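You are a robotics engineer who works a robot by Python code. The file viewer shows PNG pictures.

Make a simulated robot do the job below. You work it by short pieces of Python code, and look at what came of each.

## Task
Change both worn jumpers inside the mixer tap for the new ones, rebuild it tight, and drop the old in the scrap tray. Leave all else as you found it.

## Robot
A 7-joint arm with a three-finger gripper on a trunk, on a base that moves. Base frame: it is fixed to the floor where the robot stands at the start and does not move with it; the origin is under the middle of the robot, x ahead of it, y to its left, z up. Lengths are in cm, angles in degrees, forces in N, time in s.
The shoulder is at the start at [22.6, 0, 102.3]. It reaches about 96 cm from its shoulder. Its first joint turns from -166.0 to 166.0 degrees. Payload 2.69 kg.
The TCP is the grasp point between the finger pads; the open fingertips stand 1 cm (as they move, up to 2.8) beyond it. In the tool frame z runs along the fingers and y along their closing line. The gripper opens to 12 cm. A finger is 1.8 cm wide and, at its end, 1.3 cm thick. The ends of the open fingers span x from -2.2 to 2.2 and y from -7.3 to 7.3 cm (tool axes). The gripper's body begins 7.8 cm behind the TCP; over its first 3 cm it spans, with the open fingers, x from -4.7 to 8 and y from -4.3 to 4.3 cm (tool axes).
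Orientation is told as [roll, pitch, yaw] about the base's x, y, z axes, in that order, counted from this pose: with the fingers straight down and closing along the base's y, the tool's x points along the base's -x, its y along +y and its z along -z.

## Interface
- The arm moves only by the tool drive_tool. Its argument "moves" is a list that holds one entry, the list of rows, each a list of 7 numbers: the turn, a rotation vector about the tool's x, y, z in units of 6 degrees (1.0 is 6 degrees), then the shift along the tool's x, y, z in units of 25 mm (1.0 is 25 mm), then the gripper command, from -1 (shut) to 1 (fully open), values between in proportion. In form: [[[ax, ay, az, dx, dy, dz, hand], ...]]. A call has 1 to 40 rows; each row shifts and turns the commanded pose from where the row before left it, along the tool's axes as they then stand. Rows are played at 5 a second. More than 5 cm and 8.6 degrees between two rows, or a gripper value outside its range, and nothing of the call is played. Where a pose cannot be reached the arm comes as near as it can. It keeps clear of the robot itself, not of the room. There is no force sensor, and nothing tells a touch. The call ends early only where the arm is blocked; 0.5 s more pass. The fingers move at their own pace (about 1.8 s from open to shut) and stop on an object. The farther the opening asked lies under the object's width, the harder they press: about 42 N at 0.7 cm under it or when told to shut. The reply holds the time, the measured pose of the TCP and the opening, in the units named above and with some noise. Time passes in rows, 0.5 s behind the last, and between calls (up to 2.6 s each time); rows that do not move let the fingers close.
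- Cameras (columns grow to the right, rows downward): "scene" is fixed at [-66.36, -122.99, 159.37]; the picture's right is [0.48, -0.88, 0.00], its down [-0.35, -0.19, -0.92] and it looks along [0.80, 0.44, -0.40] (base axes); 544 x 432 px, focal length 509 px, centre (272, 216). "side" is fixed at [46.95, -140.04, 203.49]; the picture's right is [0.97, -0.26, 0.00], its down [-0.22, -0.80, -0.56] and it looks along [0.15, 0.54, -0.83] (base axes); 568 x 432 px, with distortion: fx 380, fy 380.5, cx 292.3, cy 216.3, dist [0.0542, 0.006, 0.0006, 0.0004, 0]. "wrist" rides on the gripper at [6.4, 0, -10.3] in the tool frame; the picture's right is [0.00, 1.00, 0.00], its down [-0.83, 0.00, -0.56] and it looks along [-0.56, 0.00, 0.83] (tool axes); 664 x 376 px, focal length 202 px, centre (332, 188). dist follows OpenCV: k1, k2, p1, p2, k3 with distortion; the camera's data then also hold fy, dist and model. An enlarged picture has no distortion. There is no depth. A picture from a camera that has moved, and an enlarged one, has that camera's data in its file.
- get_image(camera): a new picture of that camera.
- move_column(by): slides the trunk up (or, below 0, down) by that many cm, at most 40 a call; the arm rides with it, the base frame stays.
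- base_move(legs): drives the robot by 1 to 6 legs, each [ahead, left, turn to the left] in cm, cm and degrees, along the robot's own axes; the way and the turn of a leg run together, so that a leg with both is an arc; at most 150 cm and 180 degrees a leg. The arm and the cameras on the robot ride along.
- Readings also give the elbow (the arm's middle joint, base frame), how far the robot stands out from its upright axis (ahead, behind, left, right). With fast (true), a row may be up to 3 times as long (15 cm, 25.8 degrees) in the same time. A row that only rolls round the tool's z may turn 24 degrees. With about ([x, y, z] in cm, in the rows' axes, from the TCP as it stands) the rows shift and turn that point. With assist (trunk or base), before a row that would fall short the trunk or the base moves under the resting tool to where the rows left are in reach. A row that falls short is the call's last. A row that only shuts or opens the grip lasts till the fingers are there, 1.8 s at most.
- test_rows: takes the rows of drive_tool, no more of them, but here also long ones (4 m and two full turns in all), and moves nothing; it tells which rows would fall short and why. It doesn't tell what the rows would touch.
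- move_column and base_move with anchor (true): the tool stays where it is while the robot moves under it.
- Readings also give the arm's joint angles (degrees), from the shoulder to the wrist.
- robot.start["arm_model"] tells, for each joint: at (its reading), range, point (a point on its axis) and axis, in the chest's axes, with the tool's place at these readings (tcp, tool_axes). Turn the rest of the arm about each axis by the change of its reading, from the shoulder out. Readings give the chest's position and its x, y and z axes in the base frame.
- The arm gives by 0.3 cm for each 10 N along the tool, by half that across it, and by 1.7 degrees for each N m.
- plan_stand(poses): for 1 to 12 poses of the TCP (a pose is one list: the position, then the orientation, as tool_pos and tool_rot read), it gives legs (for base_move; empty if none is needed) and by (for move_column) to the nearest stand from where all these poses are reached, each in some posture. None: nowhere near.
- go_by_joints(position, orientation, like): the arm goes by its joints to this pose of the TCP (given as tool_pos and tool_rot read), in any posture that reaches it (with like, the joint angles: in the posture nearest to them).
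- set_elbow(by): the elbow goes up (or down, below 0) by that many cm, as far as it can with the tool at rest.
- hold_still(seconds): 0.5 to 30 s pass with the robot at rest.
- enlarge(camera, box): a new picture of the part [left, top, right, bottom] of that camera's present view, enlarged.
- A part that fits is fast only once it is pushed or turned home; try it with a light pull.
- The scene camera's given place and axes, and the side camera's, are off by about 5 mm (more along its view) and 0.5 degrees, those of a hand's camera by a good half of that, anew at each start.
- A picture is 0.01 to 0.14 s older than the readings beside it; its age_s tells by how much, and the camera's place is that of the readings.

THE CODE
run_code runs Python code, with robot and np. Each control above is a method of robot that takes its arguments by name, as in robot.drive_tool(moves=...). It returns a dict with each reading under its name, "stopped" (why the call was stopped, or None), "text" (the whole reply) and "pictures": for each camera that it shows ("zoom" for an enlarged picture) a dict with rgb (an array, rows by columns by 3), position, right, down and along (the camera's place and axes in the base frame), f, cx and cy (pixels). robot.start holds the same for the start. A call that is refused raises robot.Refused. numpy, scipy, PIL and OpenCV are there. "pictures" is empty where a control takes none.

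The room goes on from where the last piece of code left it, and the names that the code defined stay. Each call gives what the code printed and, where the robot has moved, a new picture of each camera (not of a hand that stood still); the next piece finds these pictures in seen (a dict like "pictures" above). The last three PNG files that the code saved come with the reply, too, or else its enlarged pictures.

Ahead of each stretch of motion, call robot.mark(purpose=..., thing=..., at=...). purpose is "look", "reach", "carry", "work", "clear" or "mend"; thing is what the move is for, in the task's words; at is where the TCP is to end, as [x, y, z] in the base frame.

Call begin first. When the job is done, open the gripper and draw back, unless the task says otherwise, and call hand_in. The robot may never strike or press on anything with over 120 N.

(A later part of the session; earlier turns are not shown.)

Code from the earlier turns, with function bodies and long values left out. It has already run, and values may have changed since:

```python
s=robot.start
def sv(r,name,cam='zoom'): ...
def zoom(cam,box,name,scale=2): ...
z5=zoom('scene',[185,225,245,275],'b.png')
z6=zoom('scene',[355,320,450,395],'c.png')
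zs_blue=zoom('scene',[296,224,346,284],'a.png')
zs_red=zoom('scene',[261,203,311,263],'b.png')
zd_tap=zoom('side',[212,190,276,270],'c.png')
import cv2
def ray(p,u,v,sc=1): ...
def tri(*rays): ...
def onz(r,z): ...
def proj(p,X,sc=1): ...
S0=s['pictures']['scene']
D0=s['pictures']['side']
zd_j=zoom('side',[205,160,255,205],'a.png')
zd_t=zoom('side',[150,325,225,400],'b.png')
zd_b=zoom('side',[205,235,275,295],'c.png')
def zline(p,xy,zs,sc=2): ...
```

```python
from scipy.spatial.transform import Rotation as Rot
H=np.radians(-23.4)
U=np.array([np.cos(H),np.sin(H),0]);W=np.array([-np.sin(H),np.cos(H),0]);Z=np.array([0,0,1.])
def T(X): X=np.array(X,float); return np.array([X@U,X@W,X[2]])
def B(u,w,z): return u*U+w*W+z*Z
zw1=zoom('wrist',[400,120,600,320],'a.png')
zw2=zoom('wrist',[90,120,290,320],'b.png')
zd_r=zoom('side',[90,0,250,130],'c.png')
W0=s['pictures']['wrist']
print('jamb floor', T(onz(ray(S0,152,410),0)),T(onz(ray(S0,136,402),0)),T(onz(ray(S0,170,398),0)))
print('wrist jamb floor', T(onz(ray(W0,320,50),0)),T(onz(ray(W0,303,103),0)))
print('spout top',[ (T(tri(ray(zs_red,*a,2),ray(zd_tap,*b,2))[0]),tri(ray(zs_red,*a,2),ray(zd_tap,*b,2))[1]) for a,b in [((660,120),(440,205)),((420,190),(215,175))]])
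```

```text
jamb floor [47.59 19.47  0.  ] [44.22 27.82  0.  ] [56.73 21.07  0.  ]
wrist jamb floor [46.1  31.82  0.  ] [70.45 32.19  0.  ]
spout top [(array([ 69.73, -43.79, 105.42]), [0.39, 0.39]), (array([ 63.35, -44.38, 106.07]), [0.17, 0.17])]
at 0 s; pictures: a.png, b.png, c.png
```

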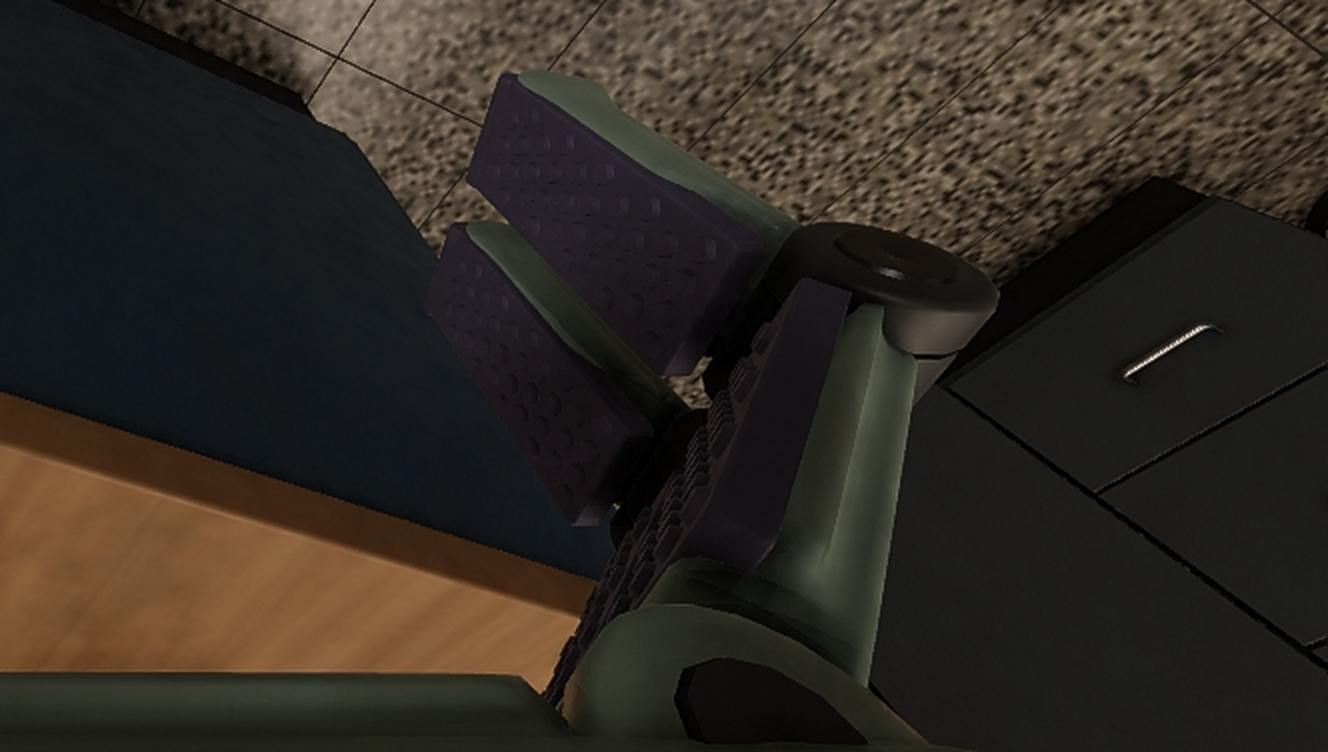

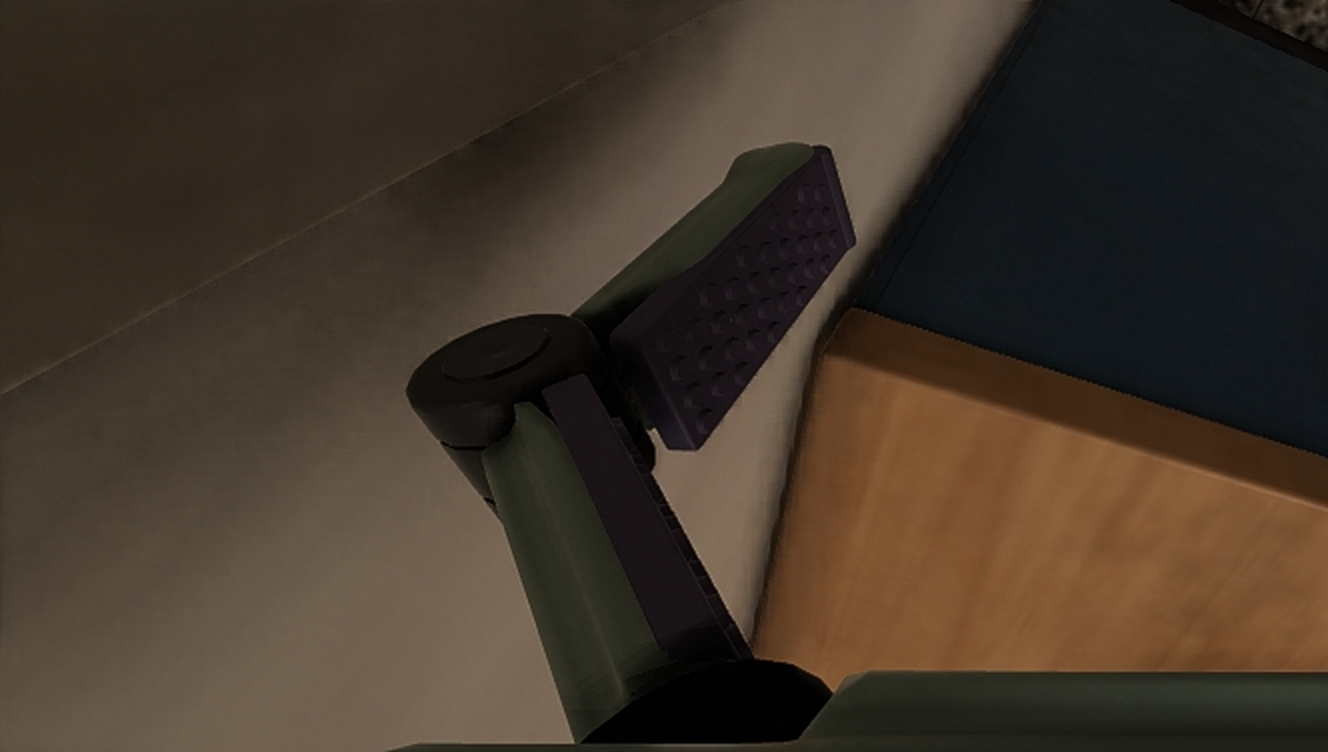

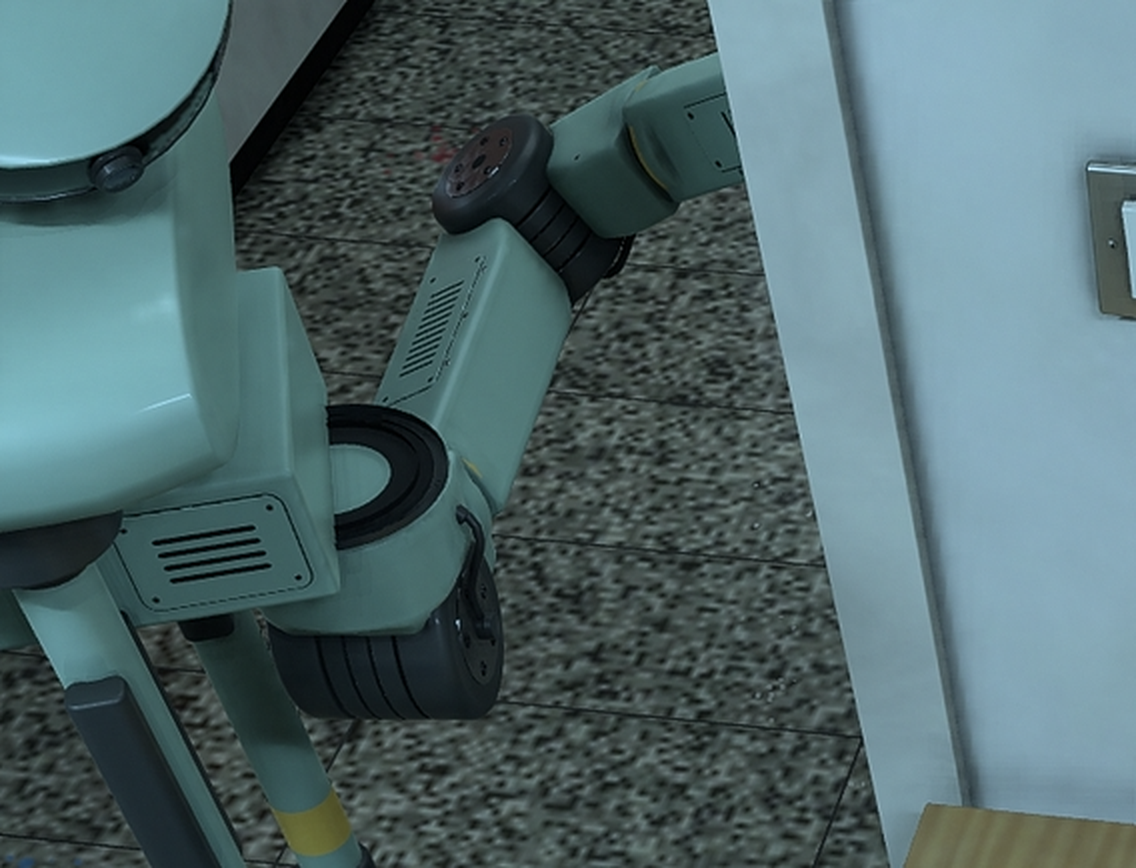

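```python
from scipy.optimize import least_squares, minimize
AM=s['arm_model']
Q0=np.array(AM['at']);PT=np.array(AM['point']);AX=np.array(AM['axis']);AX/=np.linalg.norm(AX,axis=1)[:,None]
RG=np.array(AM['range']);TC=np.array(AM['tcp']);TA=np.array(AM['tool_axes']).T
def fk(q,full=False):
    R=np.eye(3);t=np.zeros(3);pts=[]
    for i in range(7):
        pts.append(R@PT[i]+t)
        Ri=Rot.from_rotvec(AX[i]*np.radians(q[i]-Q0[i])).as_matrix()
        t=R@(PT[i]-Ri@PT[i])+t;R=R@Ri
    if full: return R@TC+t,R@TA,pts
    return R@TC+t,R@TA
R0=np.diag([-1.,1,-1])
def RM(rpy): return Rot.from_euler('xyz',rpy,degrees=True).as_matrix()@R0
def ik(p,R,q0,wq=0.02,mid=0.0):
    def f(q):
        a,b=fk(q)
        return np.r_[a-p,30*Rot.from_matrix(b@R.T).as_rotvec(),wq*0.1*(q-q0),mid*((q-RG.mean(1))/(np.diff(RG,axis=1)[:,0]/2))**5]
    r=least_squares(f,np.clip(q0,RG[:,0]+.01,RG[:,1]-.01),bounds=(RG[:,0],RG[:,1]))
    return r.x,np.linalg.norm(r.fun[:6])
# chest-frame: x ahead of chest; chest z=103.5
for d in (30,36,42,48,54):
  for y in (0,):
    for z in (88,95,101,108,113):
        q,e=ik(np.array([10+d,y,z-103.5]),RM([0,0,0]),Q0,mid=0.05)
        print(d,y,z,q.round(0),round(e,2),fk(q,True)[2][3].round(0))
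```

```text
30 0 88 [-70.  91.  74. 140.  77.  99. 108.] 0.0 [26. 33.  1.]
30 0 95 [-70.  99.  65. 136.  65. 100. 110.] 0.0 [25. 32.  7.]
30 0 101 [-70. 105.  58. 130.  57. 103. 111.] 0.0 [25. 31. 11.]
30 0 108 [-70. 112.  52. 122.  50. 107. 114.] 0.0 [24. 30. 15.]
30 0 113 [-69. 116.  48. 115.  46. 111. 116.] 0.0 [23. 28. 18.]
36 0 88 [-64.  90.  76. 130.  81. 100. 114.] 0.0 [29. 31.  1.]
36 0 95 [-64.  98.  69. 126.  71. 102. 114.] 0.0 [29. 30.  6.]
36 0 101 [-64. 104.  63. 121.  63. 105. 116.] 0.0 [28. 30. 10.]
36 0 108 [-63. 111.  58. 113.  56. 109. 118.] 0.0 [27. 28. 15.]
36 0 113 [-62. 116.  55. 106.  53. 112. 120.] 0.0 [27. 27. 17.]
42 0 88 [-59.  90.  77. 119.  84. 101. 119.] 0.0 [32. 29.  1.]
42 0 95 [-58.  97.  71. 115.  75. 103. 120.] 0.0 [32. 28.  6.]
42 0 101 [-58. 104.  67. 110.  68. 106. 121.] 0.0 [31. 28. 10.]
42 0 108 [-56. 110.  63. 103.  62. 110. 124.] 0.0 [31. 26. 14.]
42 0 113 [-55. 115.  60.  96.  59. 114. 126.] 0.0 [31. 24. 17.]
48 0 88 [-53.  90.  78. 107.  86. 101. 126.] 0.0 [35. 27.  1.]
48 0 95 [-52.  97.  73. 103.  79. 104. 126.] 0.0 [35. 26.  6.]
48 0 101 [-51. 103.  70.  98.  73. 107. 128.] 0.0 [35. 25.  9.]
48 0 108 [-49. 110.  67.  91.  68. 112. 130.] 0.0 [34. 23. 14.]
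48 0 113 [-47. 115.  65.  84.  65. 115. 132.] 0.0 [34. 21. 16.]
54 0 88 [-46.  91.  79.  93.  89. 101. 133.] 0.0 [37. 24.  1.]
54 0 95 [-45.  97.  75.  90.  83. 105. 134.] 0.0 [38. 23.  5.]
54 0 101 [-44. 103.  73.  85.  78. 108. 135.] 0.0 [38. 22.  9.]
54 0 108 [-41. 110.  70.  77.  74. 113. 138.] 0.0 [37. 20. 13.]
54 0 113 [-39. 116.  71.  69.  70. 115. 141.] 0.0 [37. 18. 17.]
at 0 s; pictures: none, as the robot has not moved
```

```python
rs=[robot.get_image(camera='wrist') for i in range(8)]
print(rs[0].keys())
for r in rs: print(r.get('time'),r.get('tool_pos'),r.get('tool_rot'),r.get('opening'),r['pictures']['wrist']['position'],r['pictures']['wrist']['right'])
print('far jamb',T(onz(ray(D0,62,222),0)),T(onz(ray(D0,70,200),0)))
def rows_between(p0,Ra,p1,Rb,h0,h1,n):
    rv=Rot.from_matrix(Ra.T@Rb).as_rotvec();out=[];R=Ra.copy()
    for i in range(n):
        d=R.T@(p1-p0)/n
        out.append([*(np.degrees(rv)/n/6),*(d/2.5),h0+(h1-h0)*(i+1)/n])
        R=R@Rot.from_rotvec(rv/n).as_matrix()
    return [[float(x) for x in r] for r in out]
p0=np.array([62.51,16.3,100.17]);Ra=RM([0,0,0.1])
rows=rows_between(p0,Ra,B(33,36,106),RM([0,0,-23.4]),1,1,6)
r=robot.test_rows(moves=[rows]);print(r)
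```

```text
dict_keys(['stopped', 'text', 'taken', 'pictures'])
None None None None [ 56.04  16.23 110.24] [-0.01  1.    0.  ]
None None None None [ 56.04  16.23 110.24] [-0.01  1.    0.  ]
None None None None [ 56.04  16.23 110.24] [-0.01  1.    0.  ]
None None None None [ 56.04  16.23 110.24] [-0.01  1.    0.  ]
None None None None [ 56.04  16.23 110.24] [-0.01  1.    0.  ]
None None None None [ 56.04  16.23 110.24] [-0.01  1.    0.  ]
None None None None [ 56.04  16.23 110.24] [-0.01  1.    0.  ]
None None None None [ 56.04  16.23 110.24] [-0.01  1.    0.  ]
far jamb [-63.68   1.08  -0.  ] [-66.83  17.95   0.  ]
{'stopped': None, 'text': 'every row is in reach', 'every row is in reach': '', 'pictures': {}}
at 0 s; pictures: scene, wrist, side
```

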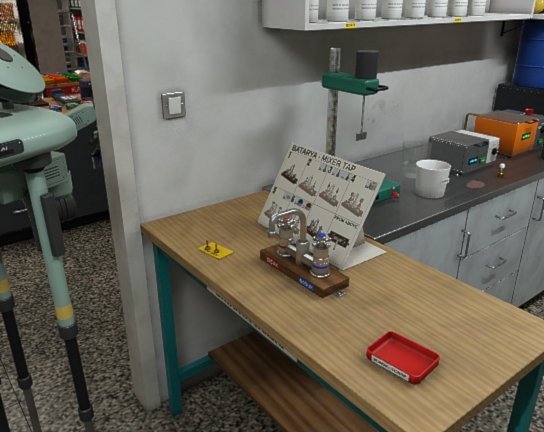

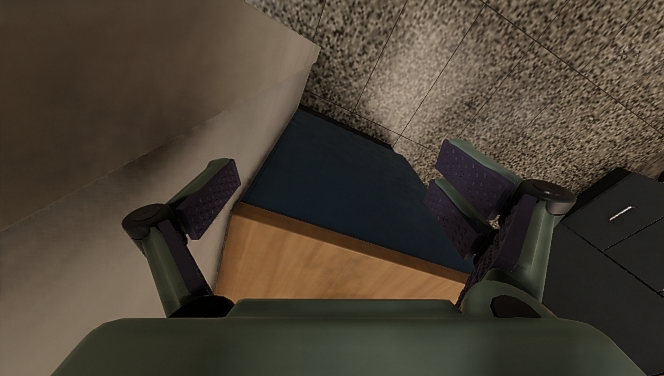

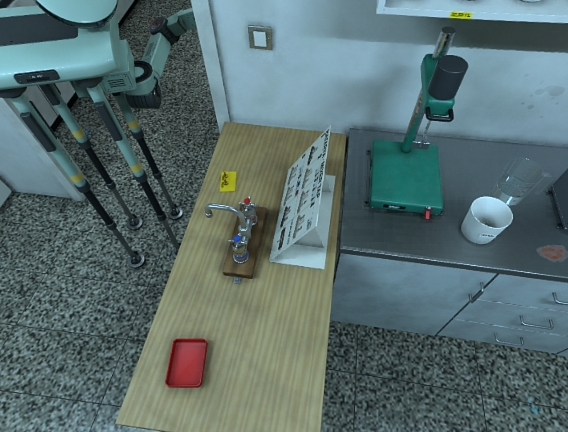

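```python
LOG=[]
def RT(yaw,tilt=0.0):  # tool orientation for a yaw in the table frame; tilt about the tool's y
    return RM([0,0,yaw-23.4])@Rot.from_rotvec([0,np.radians(tilt),0]).as_matrix()
def hv(o): return float(np.clip(o/6-1,-1,1))
class C: pass
cm=C(); cm.p=T([62.51,16.3,100.17]); cm.yaw=23.5; cm.o=12.0; cm.tilt=0.0
def state(): return np.array([*cm.p,cm.yaw,cm.o,cm.tilt])
def mkrows(S):
    out=[];prev=state()
    for x in S:
        Ra=RT(prev[3],prev[5]);Rb=RT(x[3],x[5])
        rv=np.degrees(Rot.from_matrix(Ra.T@Rb).as_rotvec())/6
        d=Ra.T@(B(*x[:3])-B(*prev[:3]))/2.5
        row=[*rv,*d,hv(x[4])]
        out.append([0.0 if abs(v)<1e-9 else float(v) for v in row]);prev=x
    return out
def show(r,tag=''):
    p=T(r['tool_pos']);rot=r['tool_rot']
    dR=np.degrees(Rot.from_matrix(RM(rot)@RT(cm.yaw,cm.tilt).T).as_rotvec())
    LOG.append(dict(tag=tag,cmd=state(),p=p,dR=T(dR),o=r['opening'],r={k:v for k,v in r.items() if k!='pictures'}))
    print(f"{tag} t={r['time']} cmd={state()} err={p-cm.p} dR={T(dR)} open={r['opening']} q={r['joint angles']} elbow={T(r['elbow']).round(0)} stop={r['stopped']}")
def play(S,tag='',**kw):
    S=[np.array(x,float) for x in S]
    for i in range(0,len(S),40):
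        part=S[i:i+40]
        r=robot.drive_tool(moves=[mkrows(part)],**kw)
        x=part[-1];cm.p=x[:3].copy();cm.yaw=x[3];cm.o=x[4];cm.tilt=x[5]
        show(r,tag)
        if r['stopped']: print(r['text']);raise RuntimeError('stopped')
    return r
def wp(prev,u=None,w=None,z=None,yaw=None,o=None,tilt=None,p=None):
    x=prev.copy()
    if p is not None: x[:len(p)]=p
    for i,v in enumerate((u,w,z,yaw,o,tilt)):
        if v is not None: x[i]=v
    return x
def seg(a,b,v=3.5,rv=8.0,ease=True):
    n=max(np.linalg.norm(b[:3]-a[:3])/v,np.hypot(b[3]-a[3],b[5]-a[5])/rv,1e-6)
    if ease and n>1.5:
        n=int(np.ceil(n+1));wt=np.ones(n);wt[0]=wt[-1]=0.5
    else:
        n=int(np.ceil(n));wt=np.ones(n)
    return [a+(b-a)*t for t in np.cumsum(wt)/wt.sum()]
def path(*wps,start=None):
    a=state() if start is None else start;S=[]
    for d in wps:
        d=dict(d);k={x:d.pop(x) for x in ('v','rv','ease') if x in d}
        b=wp(a,**d);S+=seg(a,b,**k);a=b
    return S
def mark(purpose,thing,p): robot.mark(purpose=purpose,thing=thing,at=[round(float(x),1) for x in B(*p[:3])])
sh=B(0,-71,0)
mark('reach','mixer tap',[33,36,106])
r=play(path(dict(p=[33,36,106],yaw=10,o=4.5)),'back')
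mark('reach','mixer tap',[34,-35,106])
sh=B(1,-71,0)
r=robot.base_move(legs=[[float(sh[0]),float(sh[1]),0]])
print(r['text'])
```

```text
back t=1.9 cmd=[ 33.   36.  106.   10.    4.5   0. ] err=[ 0.1  -0.2  -0.13] dR=[ 0.05 -0.3  -0.  ] open=4.42 q=[-107.5, 104.8, 49.4, 124.1, 52.5, 112.1, 163.8] elbow=[  1.  36. 114.] stop=None
time: 7.8
tool_pos: [16.76, -49.0, 105.89]
tool_rot: [-0.1, 0.1, -14.1]
opening: 4.42
joint angles: [-107.4, 104.8, 49.5, 124.0, 52.5, 112.1, 163.7]
elbow: [-12.83, -34.63, 113.8]
trunk travel left (down, up): [-60.1, 1.2]
robot x, y, heading: [-27.93, -68.31, -0.6]
stands out: [49.5, 30.6, 41.1, 30.6]
chest position: [-15.32, -68.38, 102.4]
chest axes: [[0.9999, -0.0112, -0.0002], [0.0112, 0.9999, -0.0001], [0.0002, 0.0001, 1.0]]
at 8 s; pictures: scene, wrist, side
```

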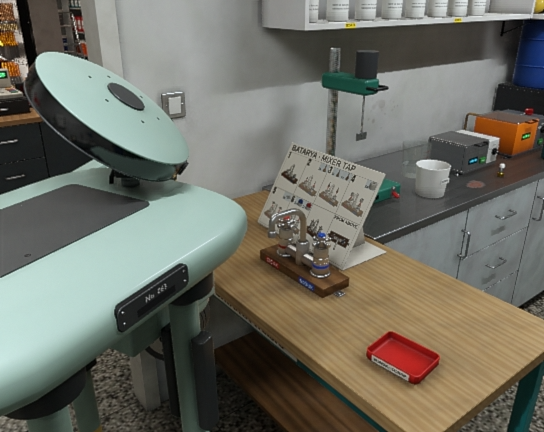

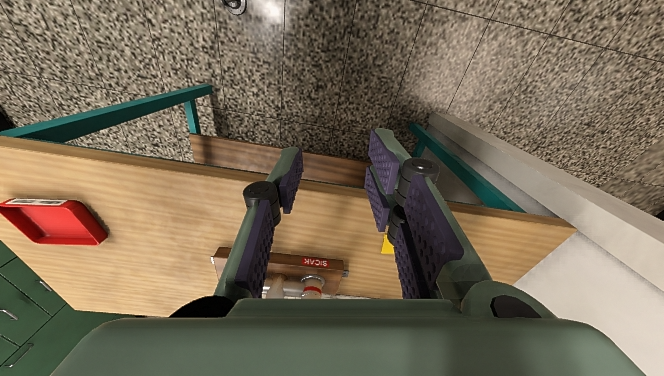

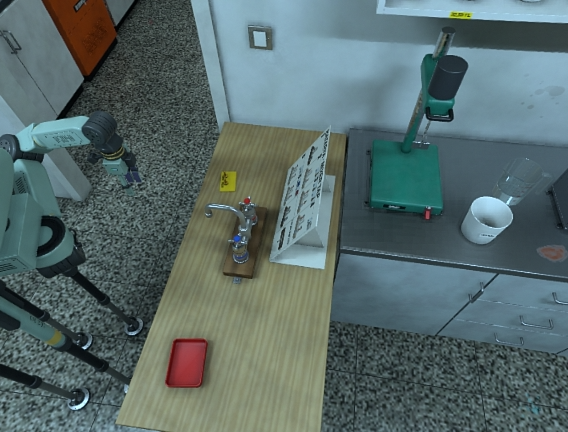

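```python
cm.p=T(r['tool_pos'])+np.array([0,0,0.0]); cm.yaw=r['tool_rot'][2]+23.4
print(state())
zg0=zoom('side',[85,125,165,205],'c.png')
wA=seen['wrist']
def blend(pts,v=3.5,rv=8.0,rad=3.0,start=None,vend=0.45):
    """flowing path through waypoints (dicts), corners rounded, eased at both ends"""
    a=state() if start is None else start;P=[a]
    for d in pts: P.append(wp(P[-1],**d))
    P=np.array(P)
    def L(a,b): return max(np.linalg.norm(b[:3]-a[:3])/v,np.hypot(b[3]-a[3],b[5]-a[5])/rv,1e-3)
    D=[P[0]]
    for i in range(1,len(P)-1):
        l0=np.linalg.norm(P[i,:3]-P[i-1,:3])+1e-6;l1=np.linalg.norm(P[i+1,:3]-P[i,:3])+1e-6
        A=P[i]+(P[i-1]-P[i])*min(rad/l0,0.45);Cc=P[i]+(P[i+1]-P[i])*min(rad/l1,0.45)
        for t in np.linspace(0,1,9): D.append((1-t)**2*A+2*t*(1-t)*P[i]+t*t*Cc)
    D.append(P[-1]);D=np.array(D)
    sl=np.r_[0,np.cumsum([L(D[i],D[i+1]) for i in range(len(D)-1)])]
    n=int(np.ceil(sl[-1]+2*(1-vend)));wt=np.ones(n)
    if n>2: wt[0]=wt[-1]=vend
    ts=np.cumsum(wt)/wt.sum()*sl[-1]
    return [np.array([np.interp(t,sl,D[:,k]) for k in range(6)]) for t in ts]
S=blend([dict(p=[52,-53,108],yaw=5),dict(p=[68,-52.3,107.5],yaw=0)],rad=8)
print(robot.test_rows(moves=[mkrows(S)])['text'])
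mark('reach','blue cap',S[-1])
r=play(S,'pre')
zs=zoom('scene',[255,130,375,270],'a.png')
zd=zoom('side',[185,180,285,280],'b.png')
```

```text
[ 34.84 -38.31 105.89   9.3    4.5    0.  ]
every row is in reach
pre t=10.6 cmd=[ 68.  -52.3 107.5   0.    4.5   0. ] err=[-0.06  0.01  0.18] dR=[-0.1  0.1 -0.1] open=4.42 q=[-44.6, 115.7, 70.6, 90.9, 62.5, 107.0, 147.9] elbow=[ 38. -37. 119.] stop=None
at 11 s; pictures: scene, wrist, side, c.png, a.png, b.png
```

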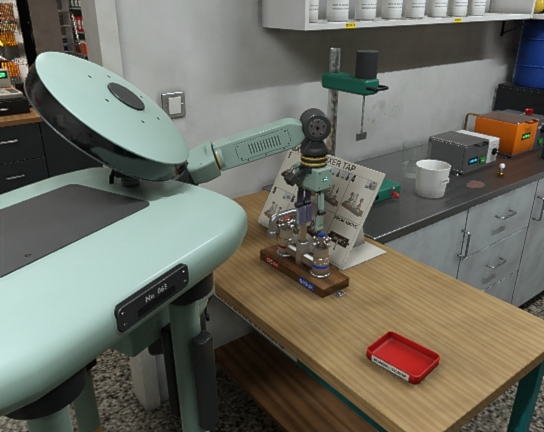

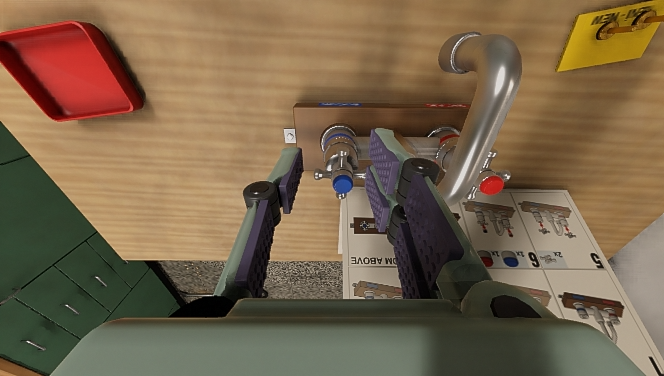

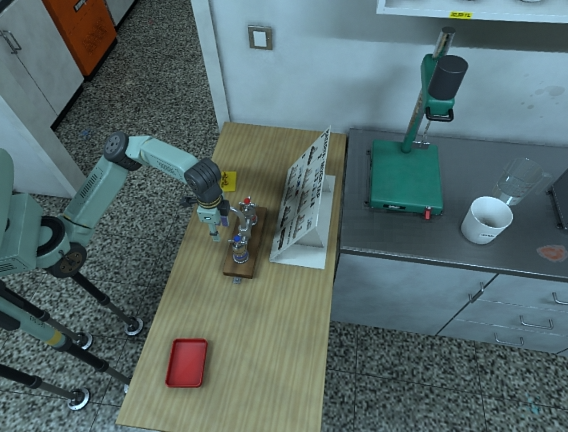

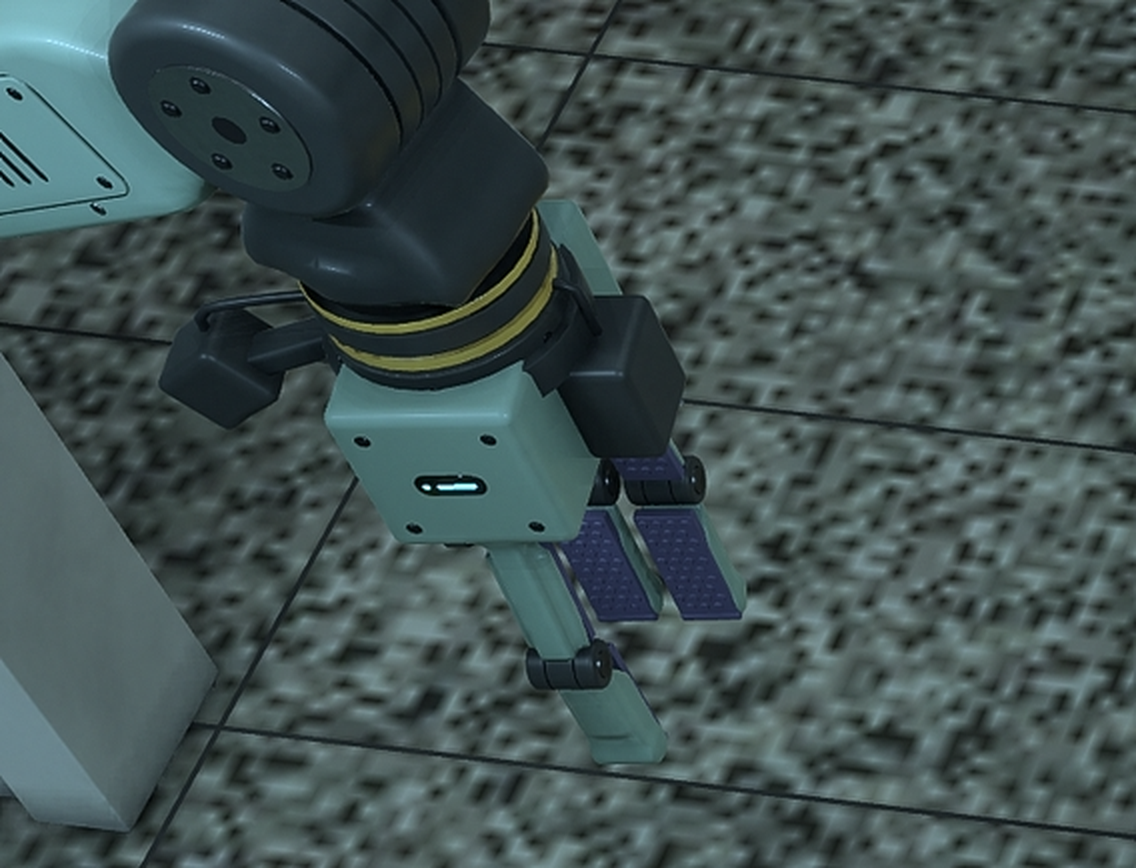

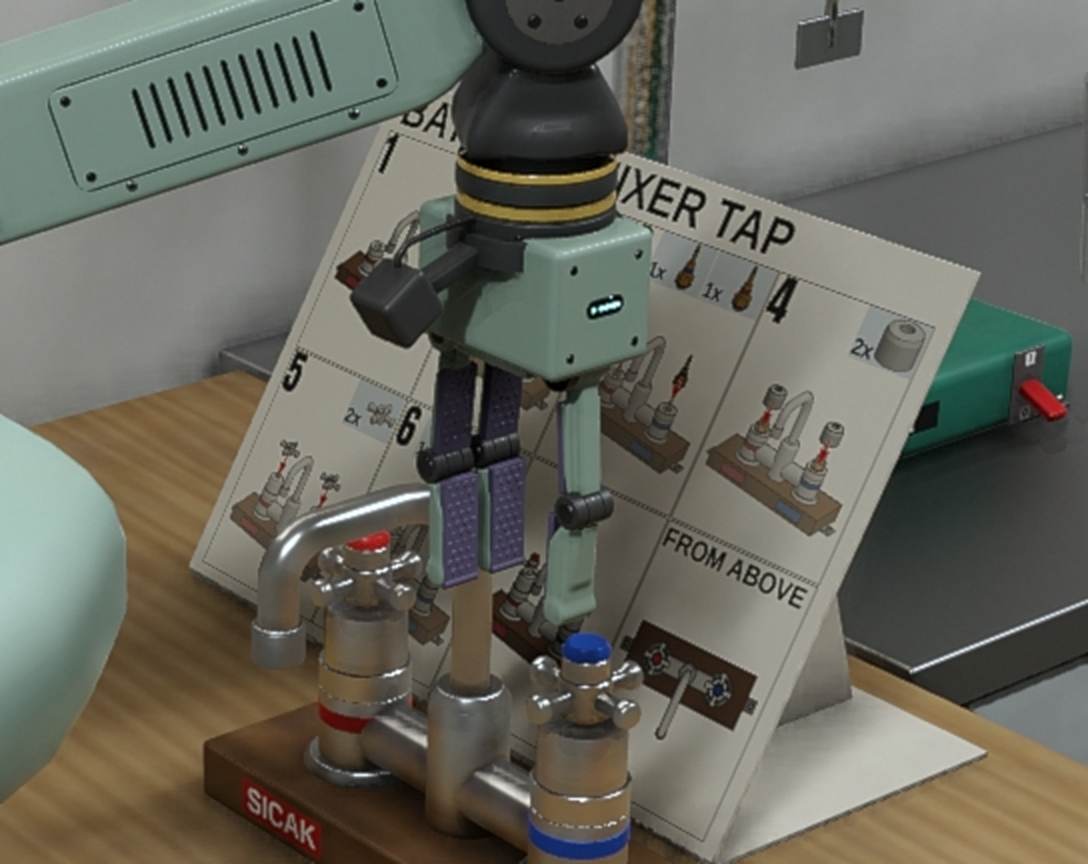

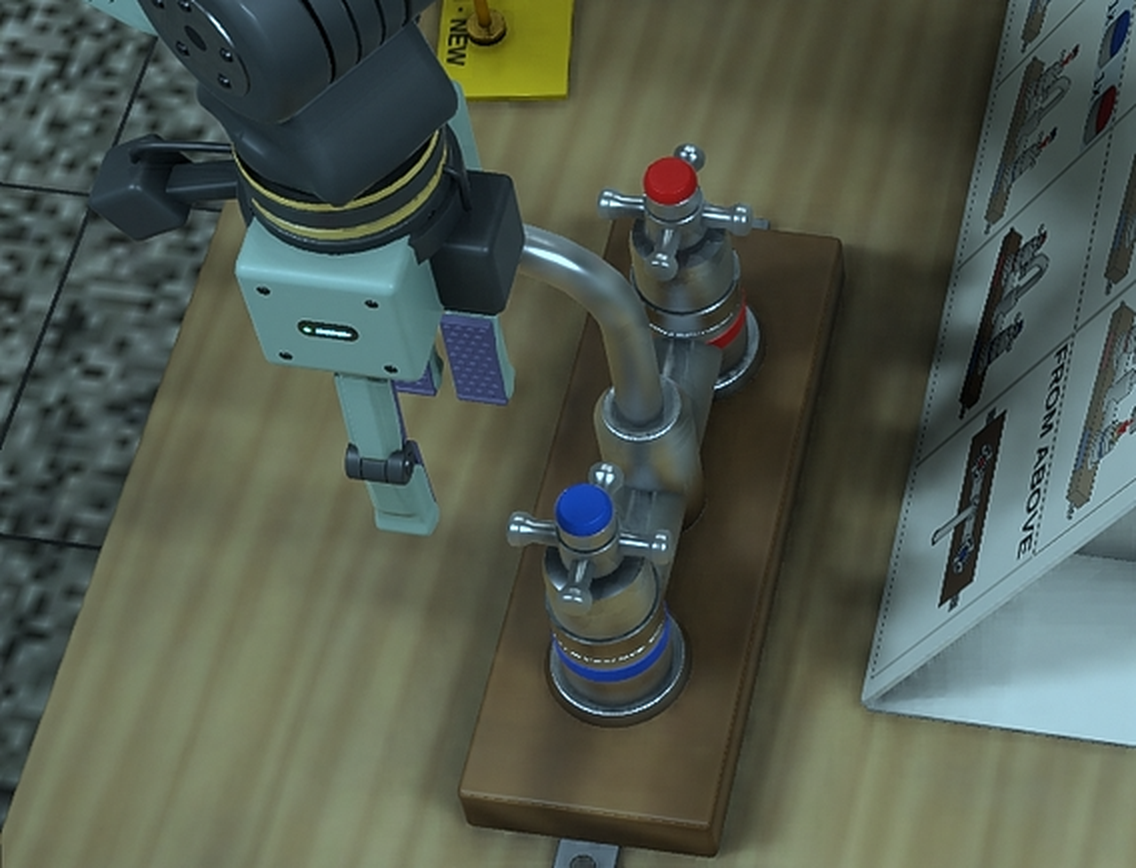

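```python
wB=seen['wrist']
zs1=zoom('scene',[285,195,345,255],'a.png')
zd1=zoom('side',[200,205,260,255],'b.png')
zw1=zoom('wrist',[270,115,410,215],'c.png')
print({a:b for a,b in zw1.items() if a!='rgb'})
```

```text
{'position': array([ 35.86, -72.28, 117.95]), 'right': array([ 0.39,  0.92, -0.  ]), 'down': array([ 0.77, -0.33,  0.55]), 'along': array([ 0.51, -0.22, -0.83]), 'f': 758.7, 'cx': 301.9, 'cy': 274.5, 'age_s': 0.045}
at 11 s; pictures: a.png, b.png, c.png
```

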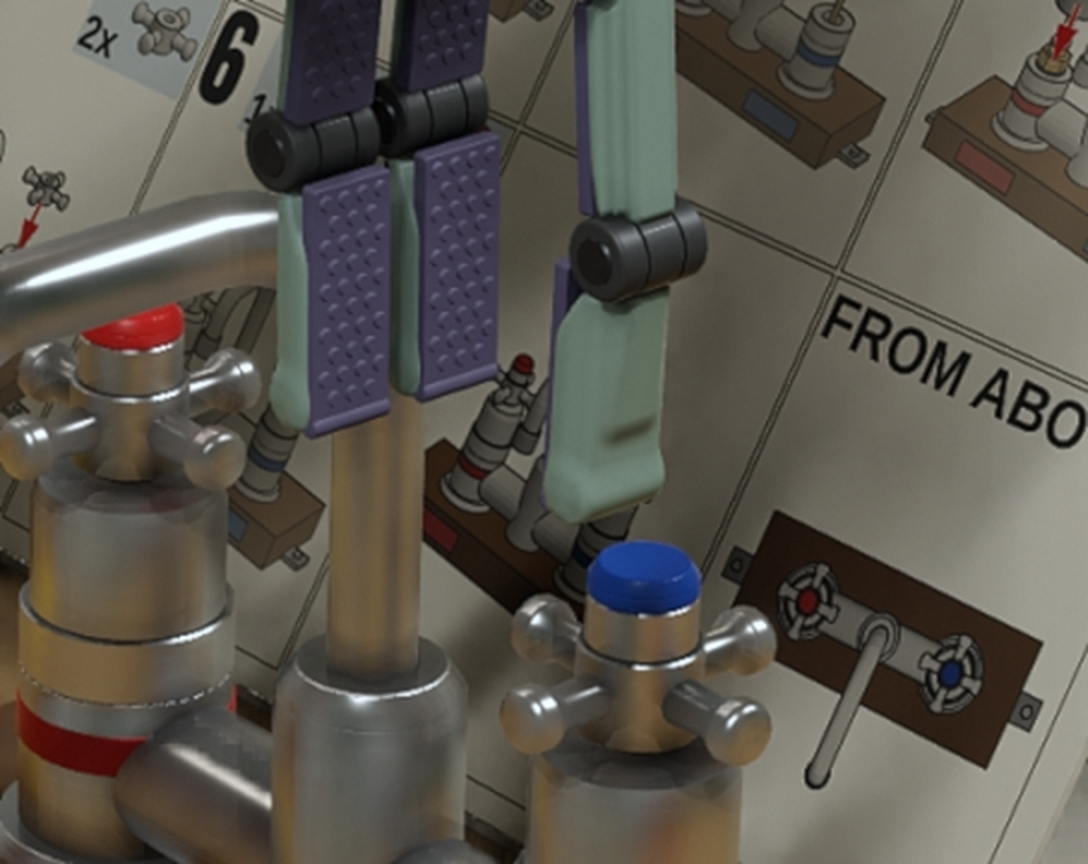

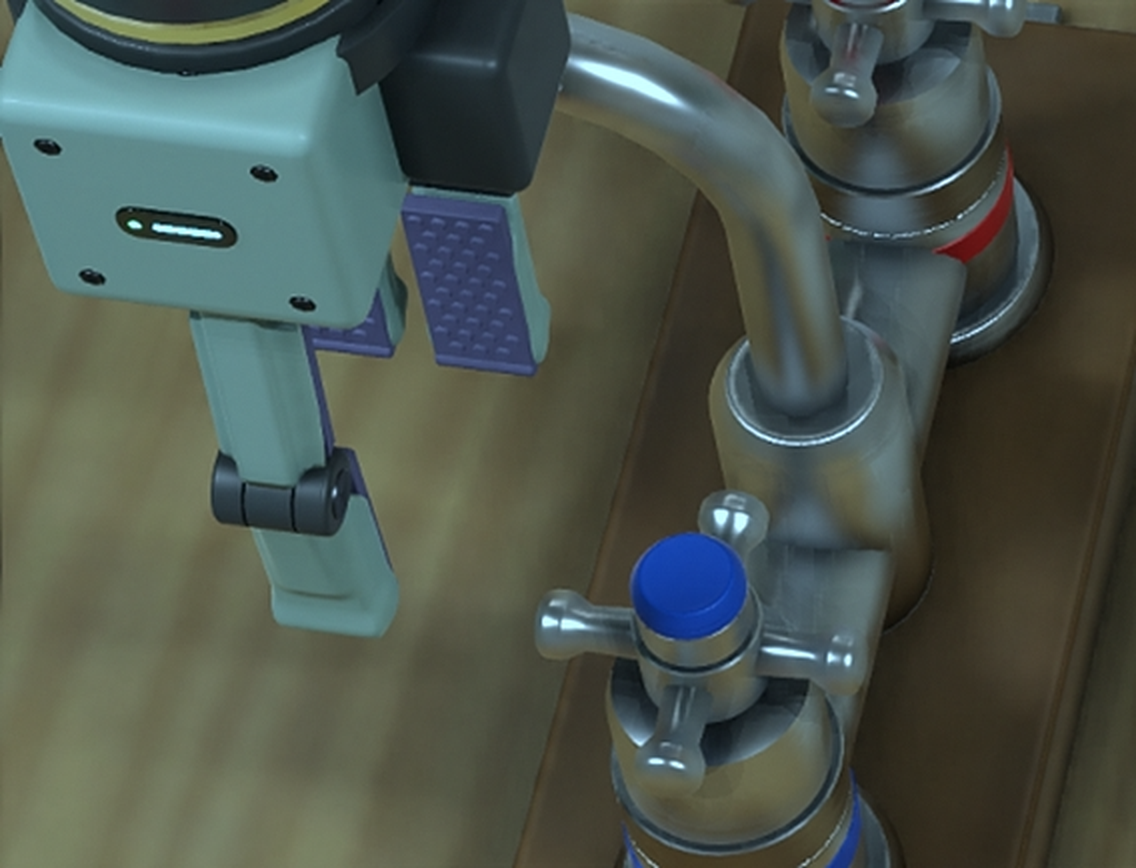

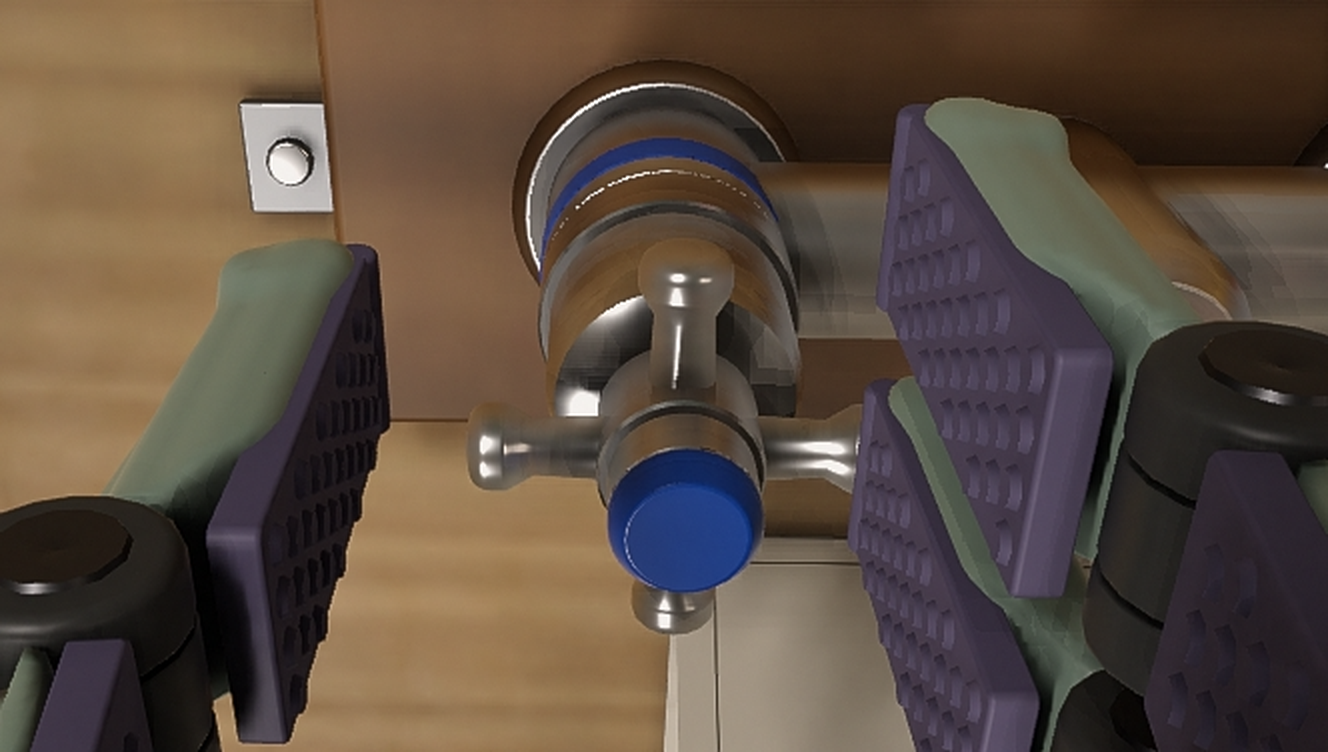

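```python
zw2=zoom('wrist',[410,95,550,215],'a.png')
zw3=zoom('wrist',[544,0,664,85],'b.png')
zs2=zoom('scene',[305,265,365,310],'c.png')
```

```text
at 11 s; pictures: a.png, b.png, c.png
```

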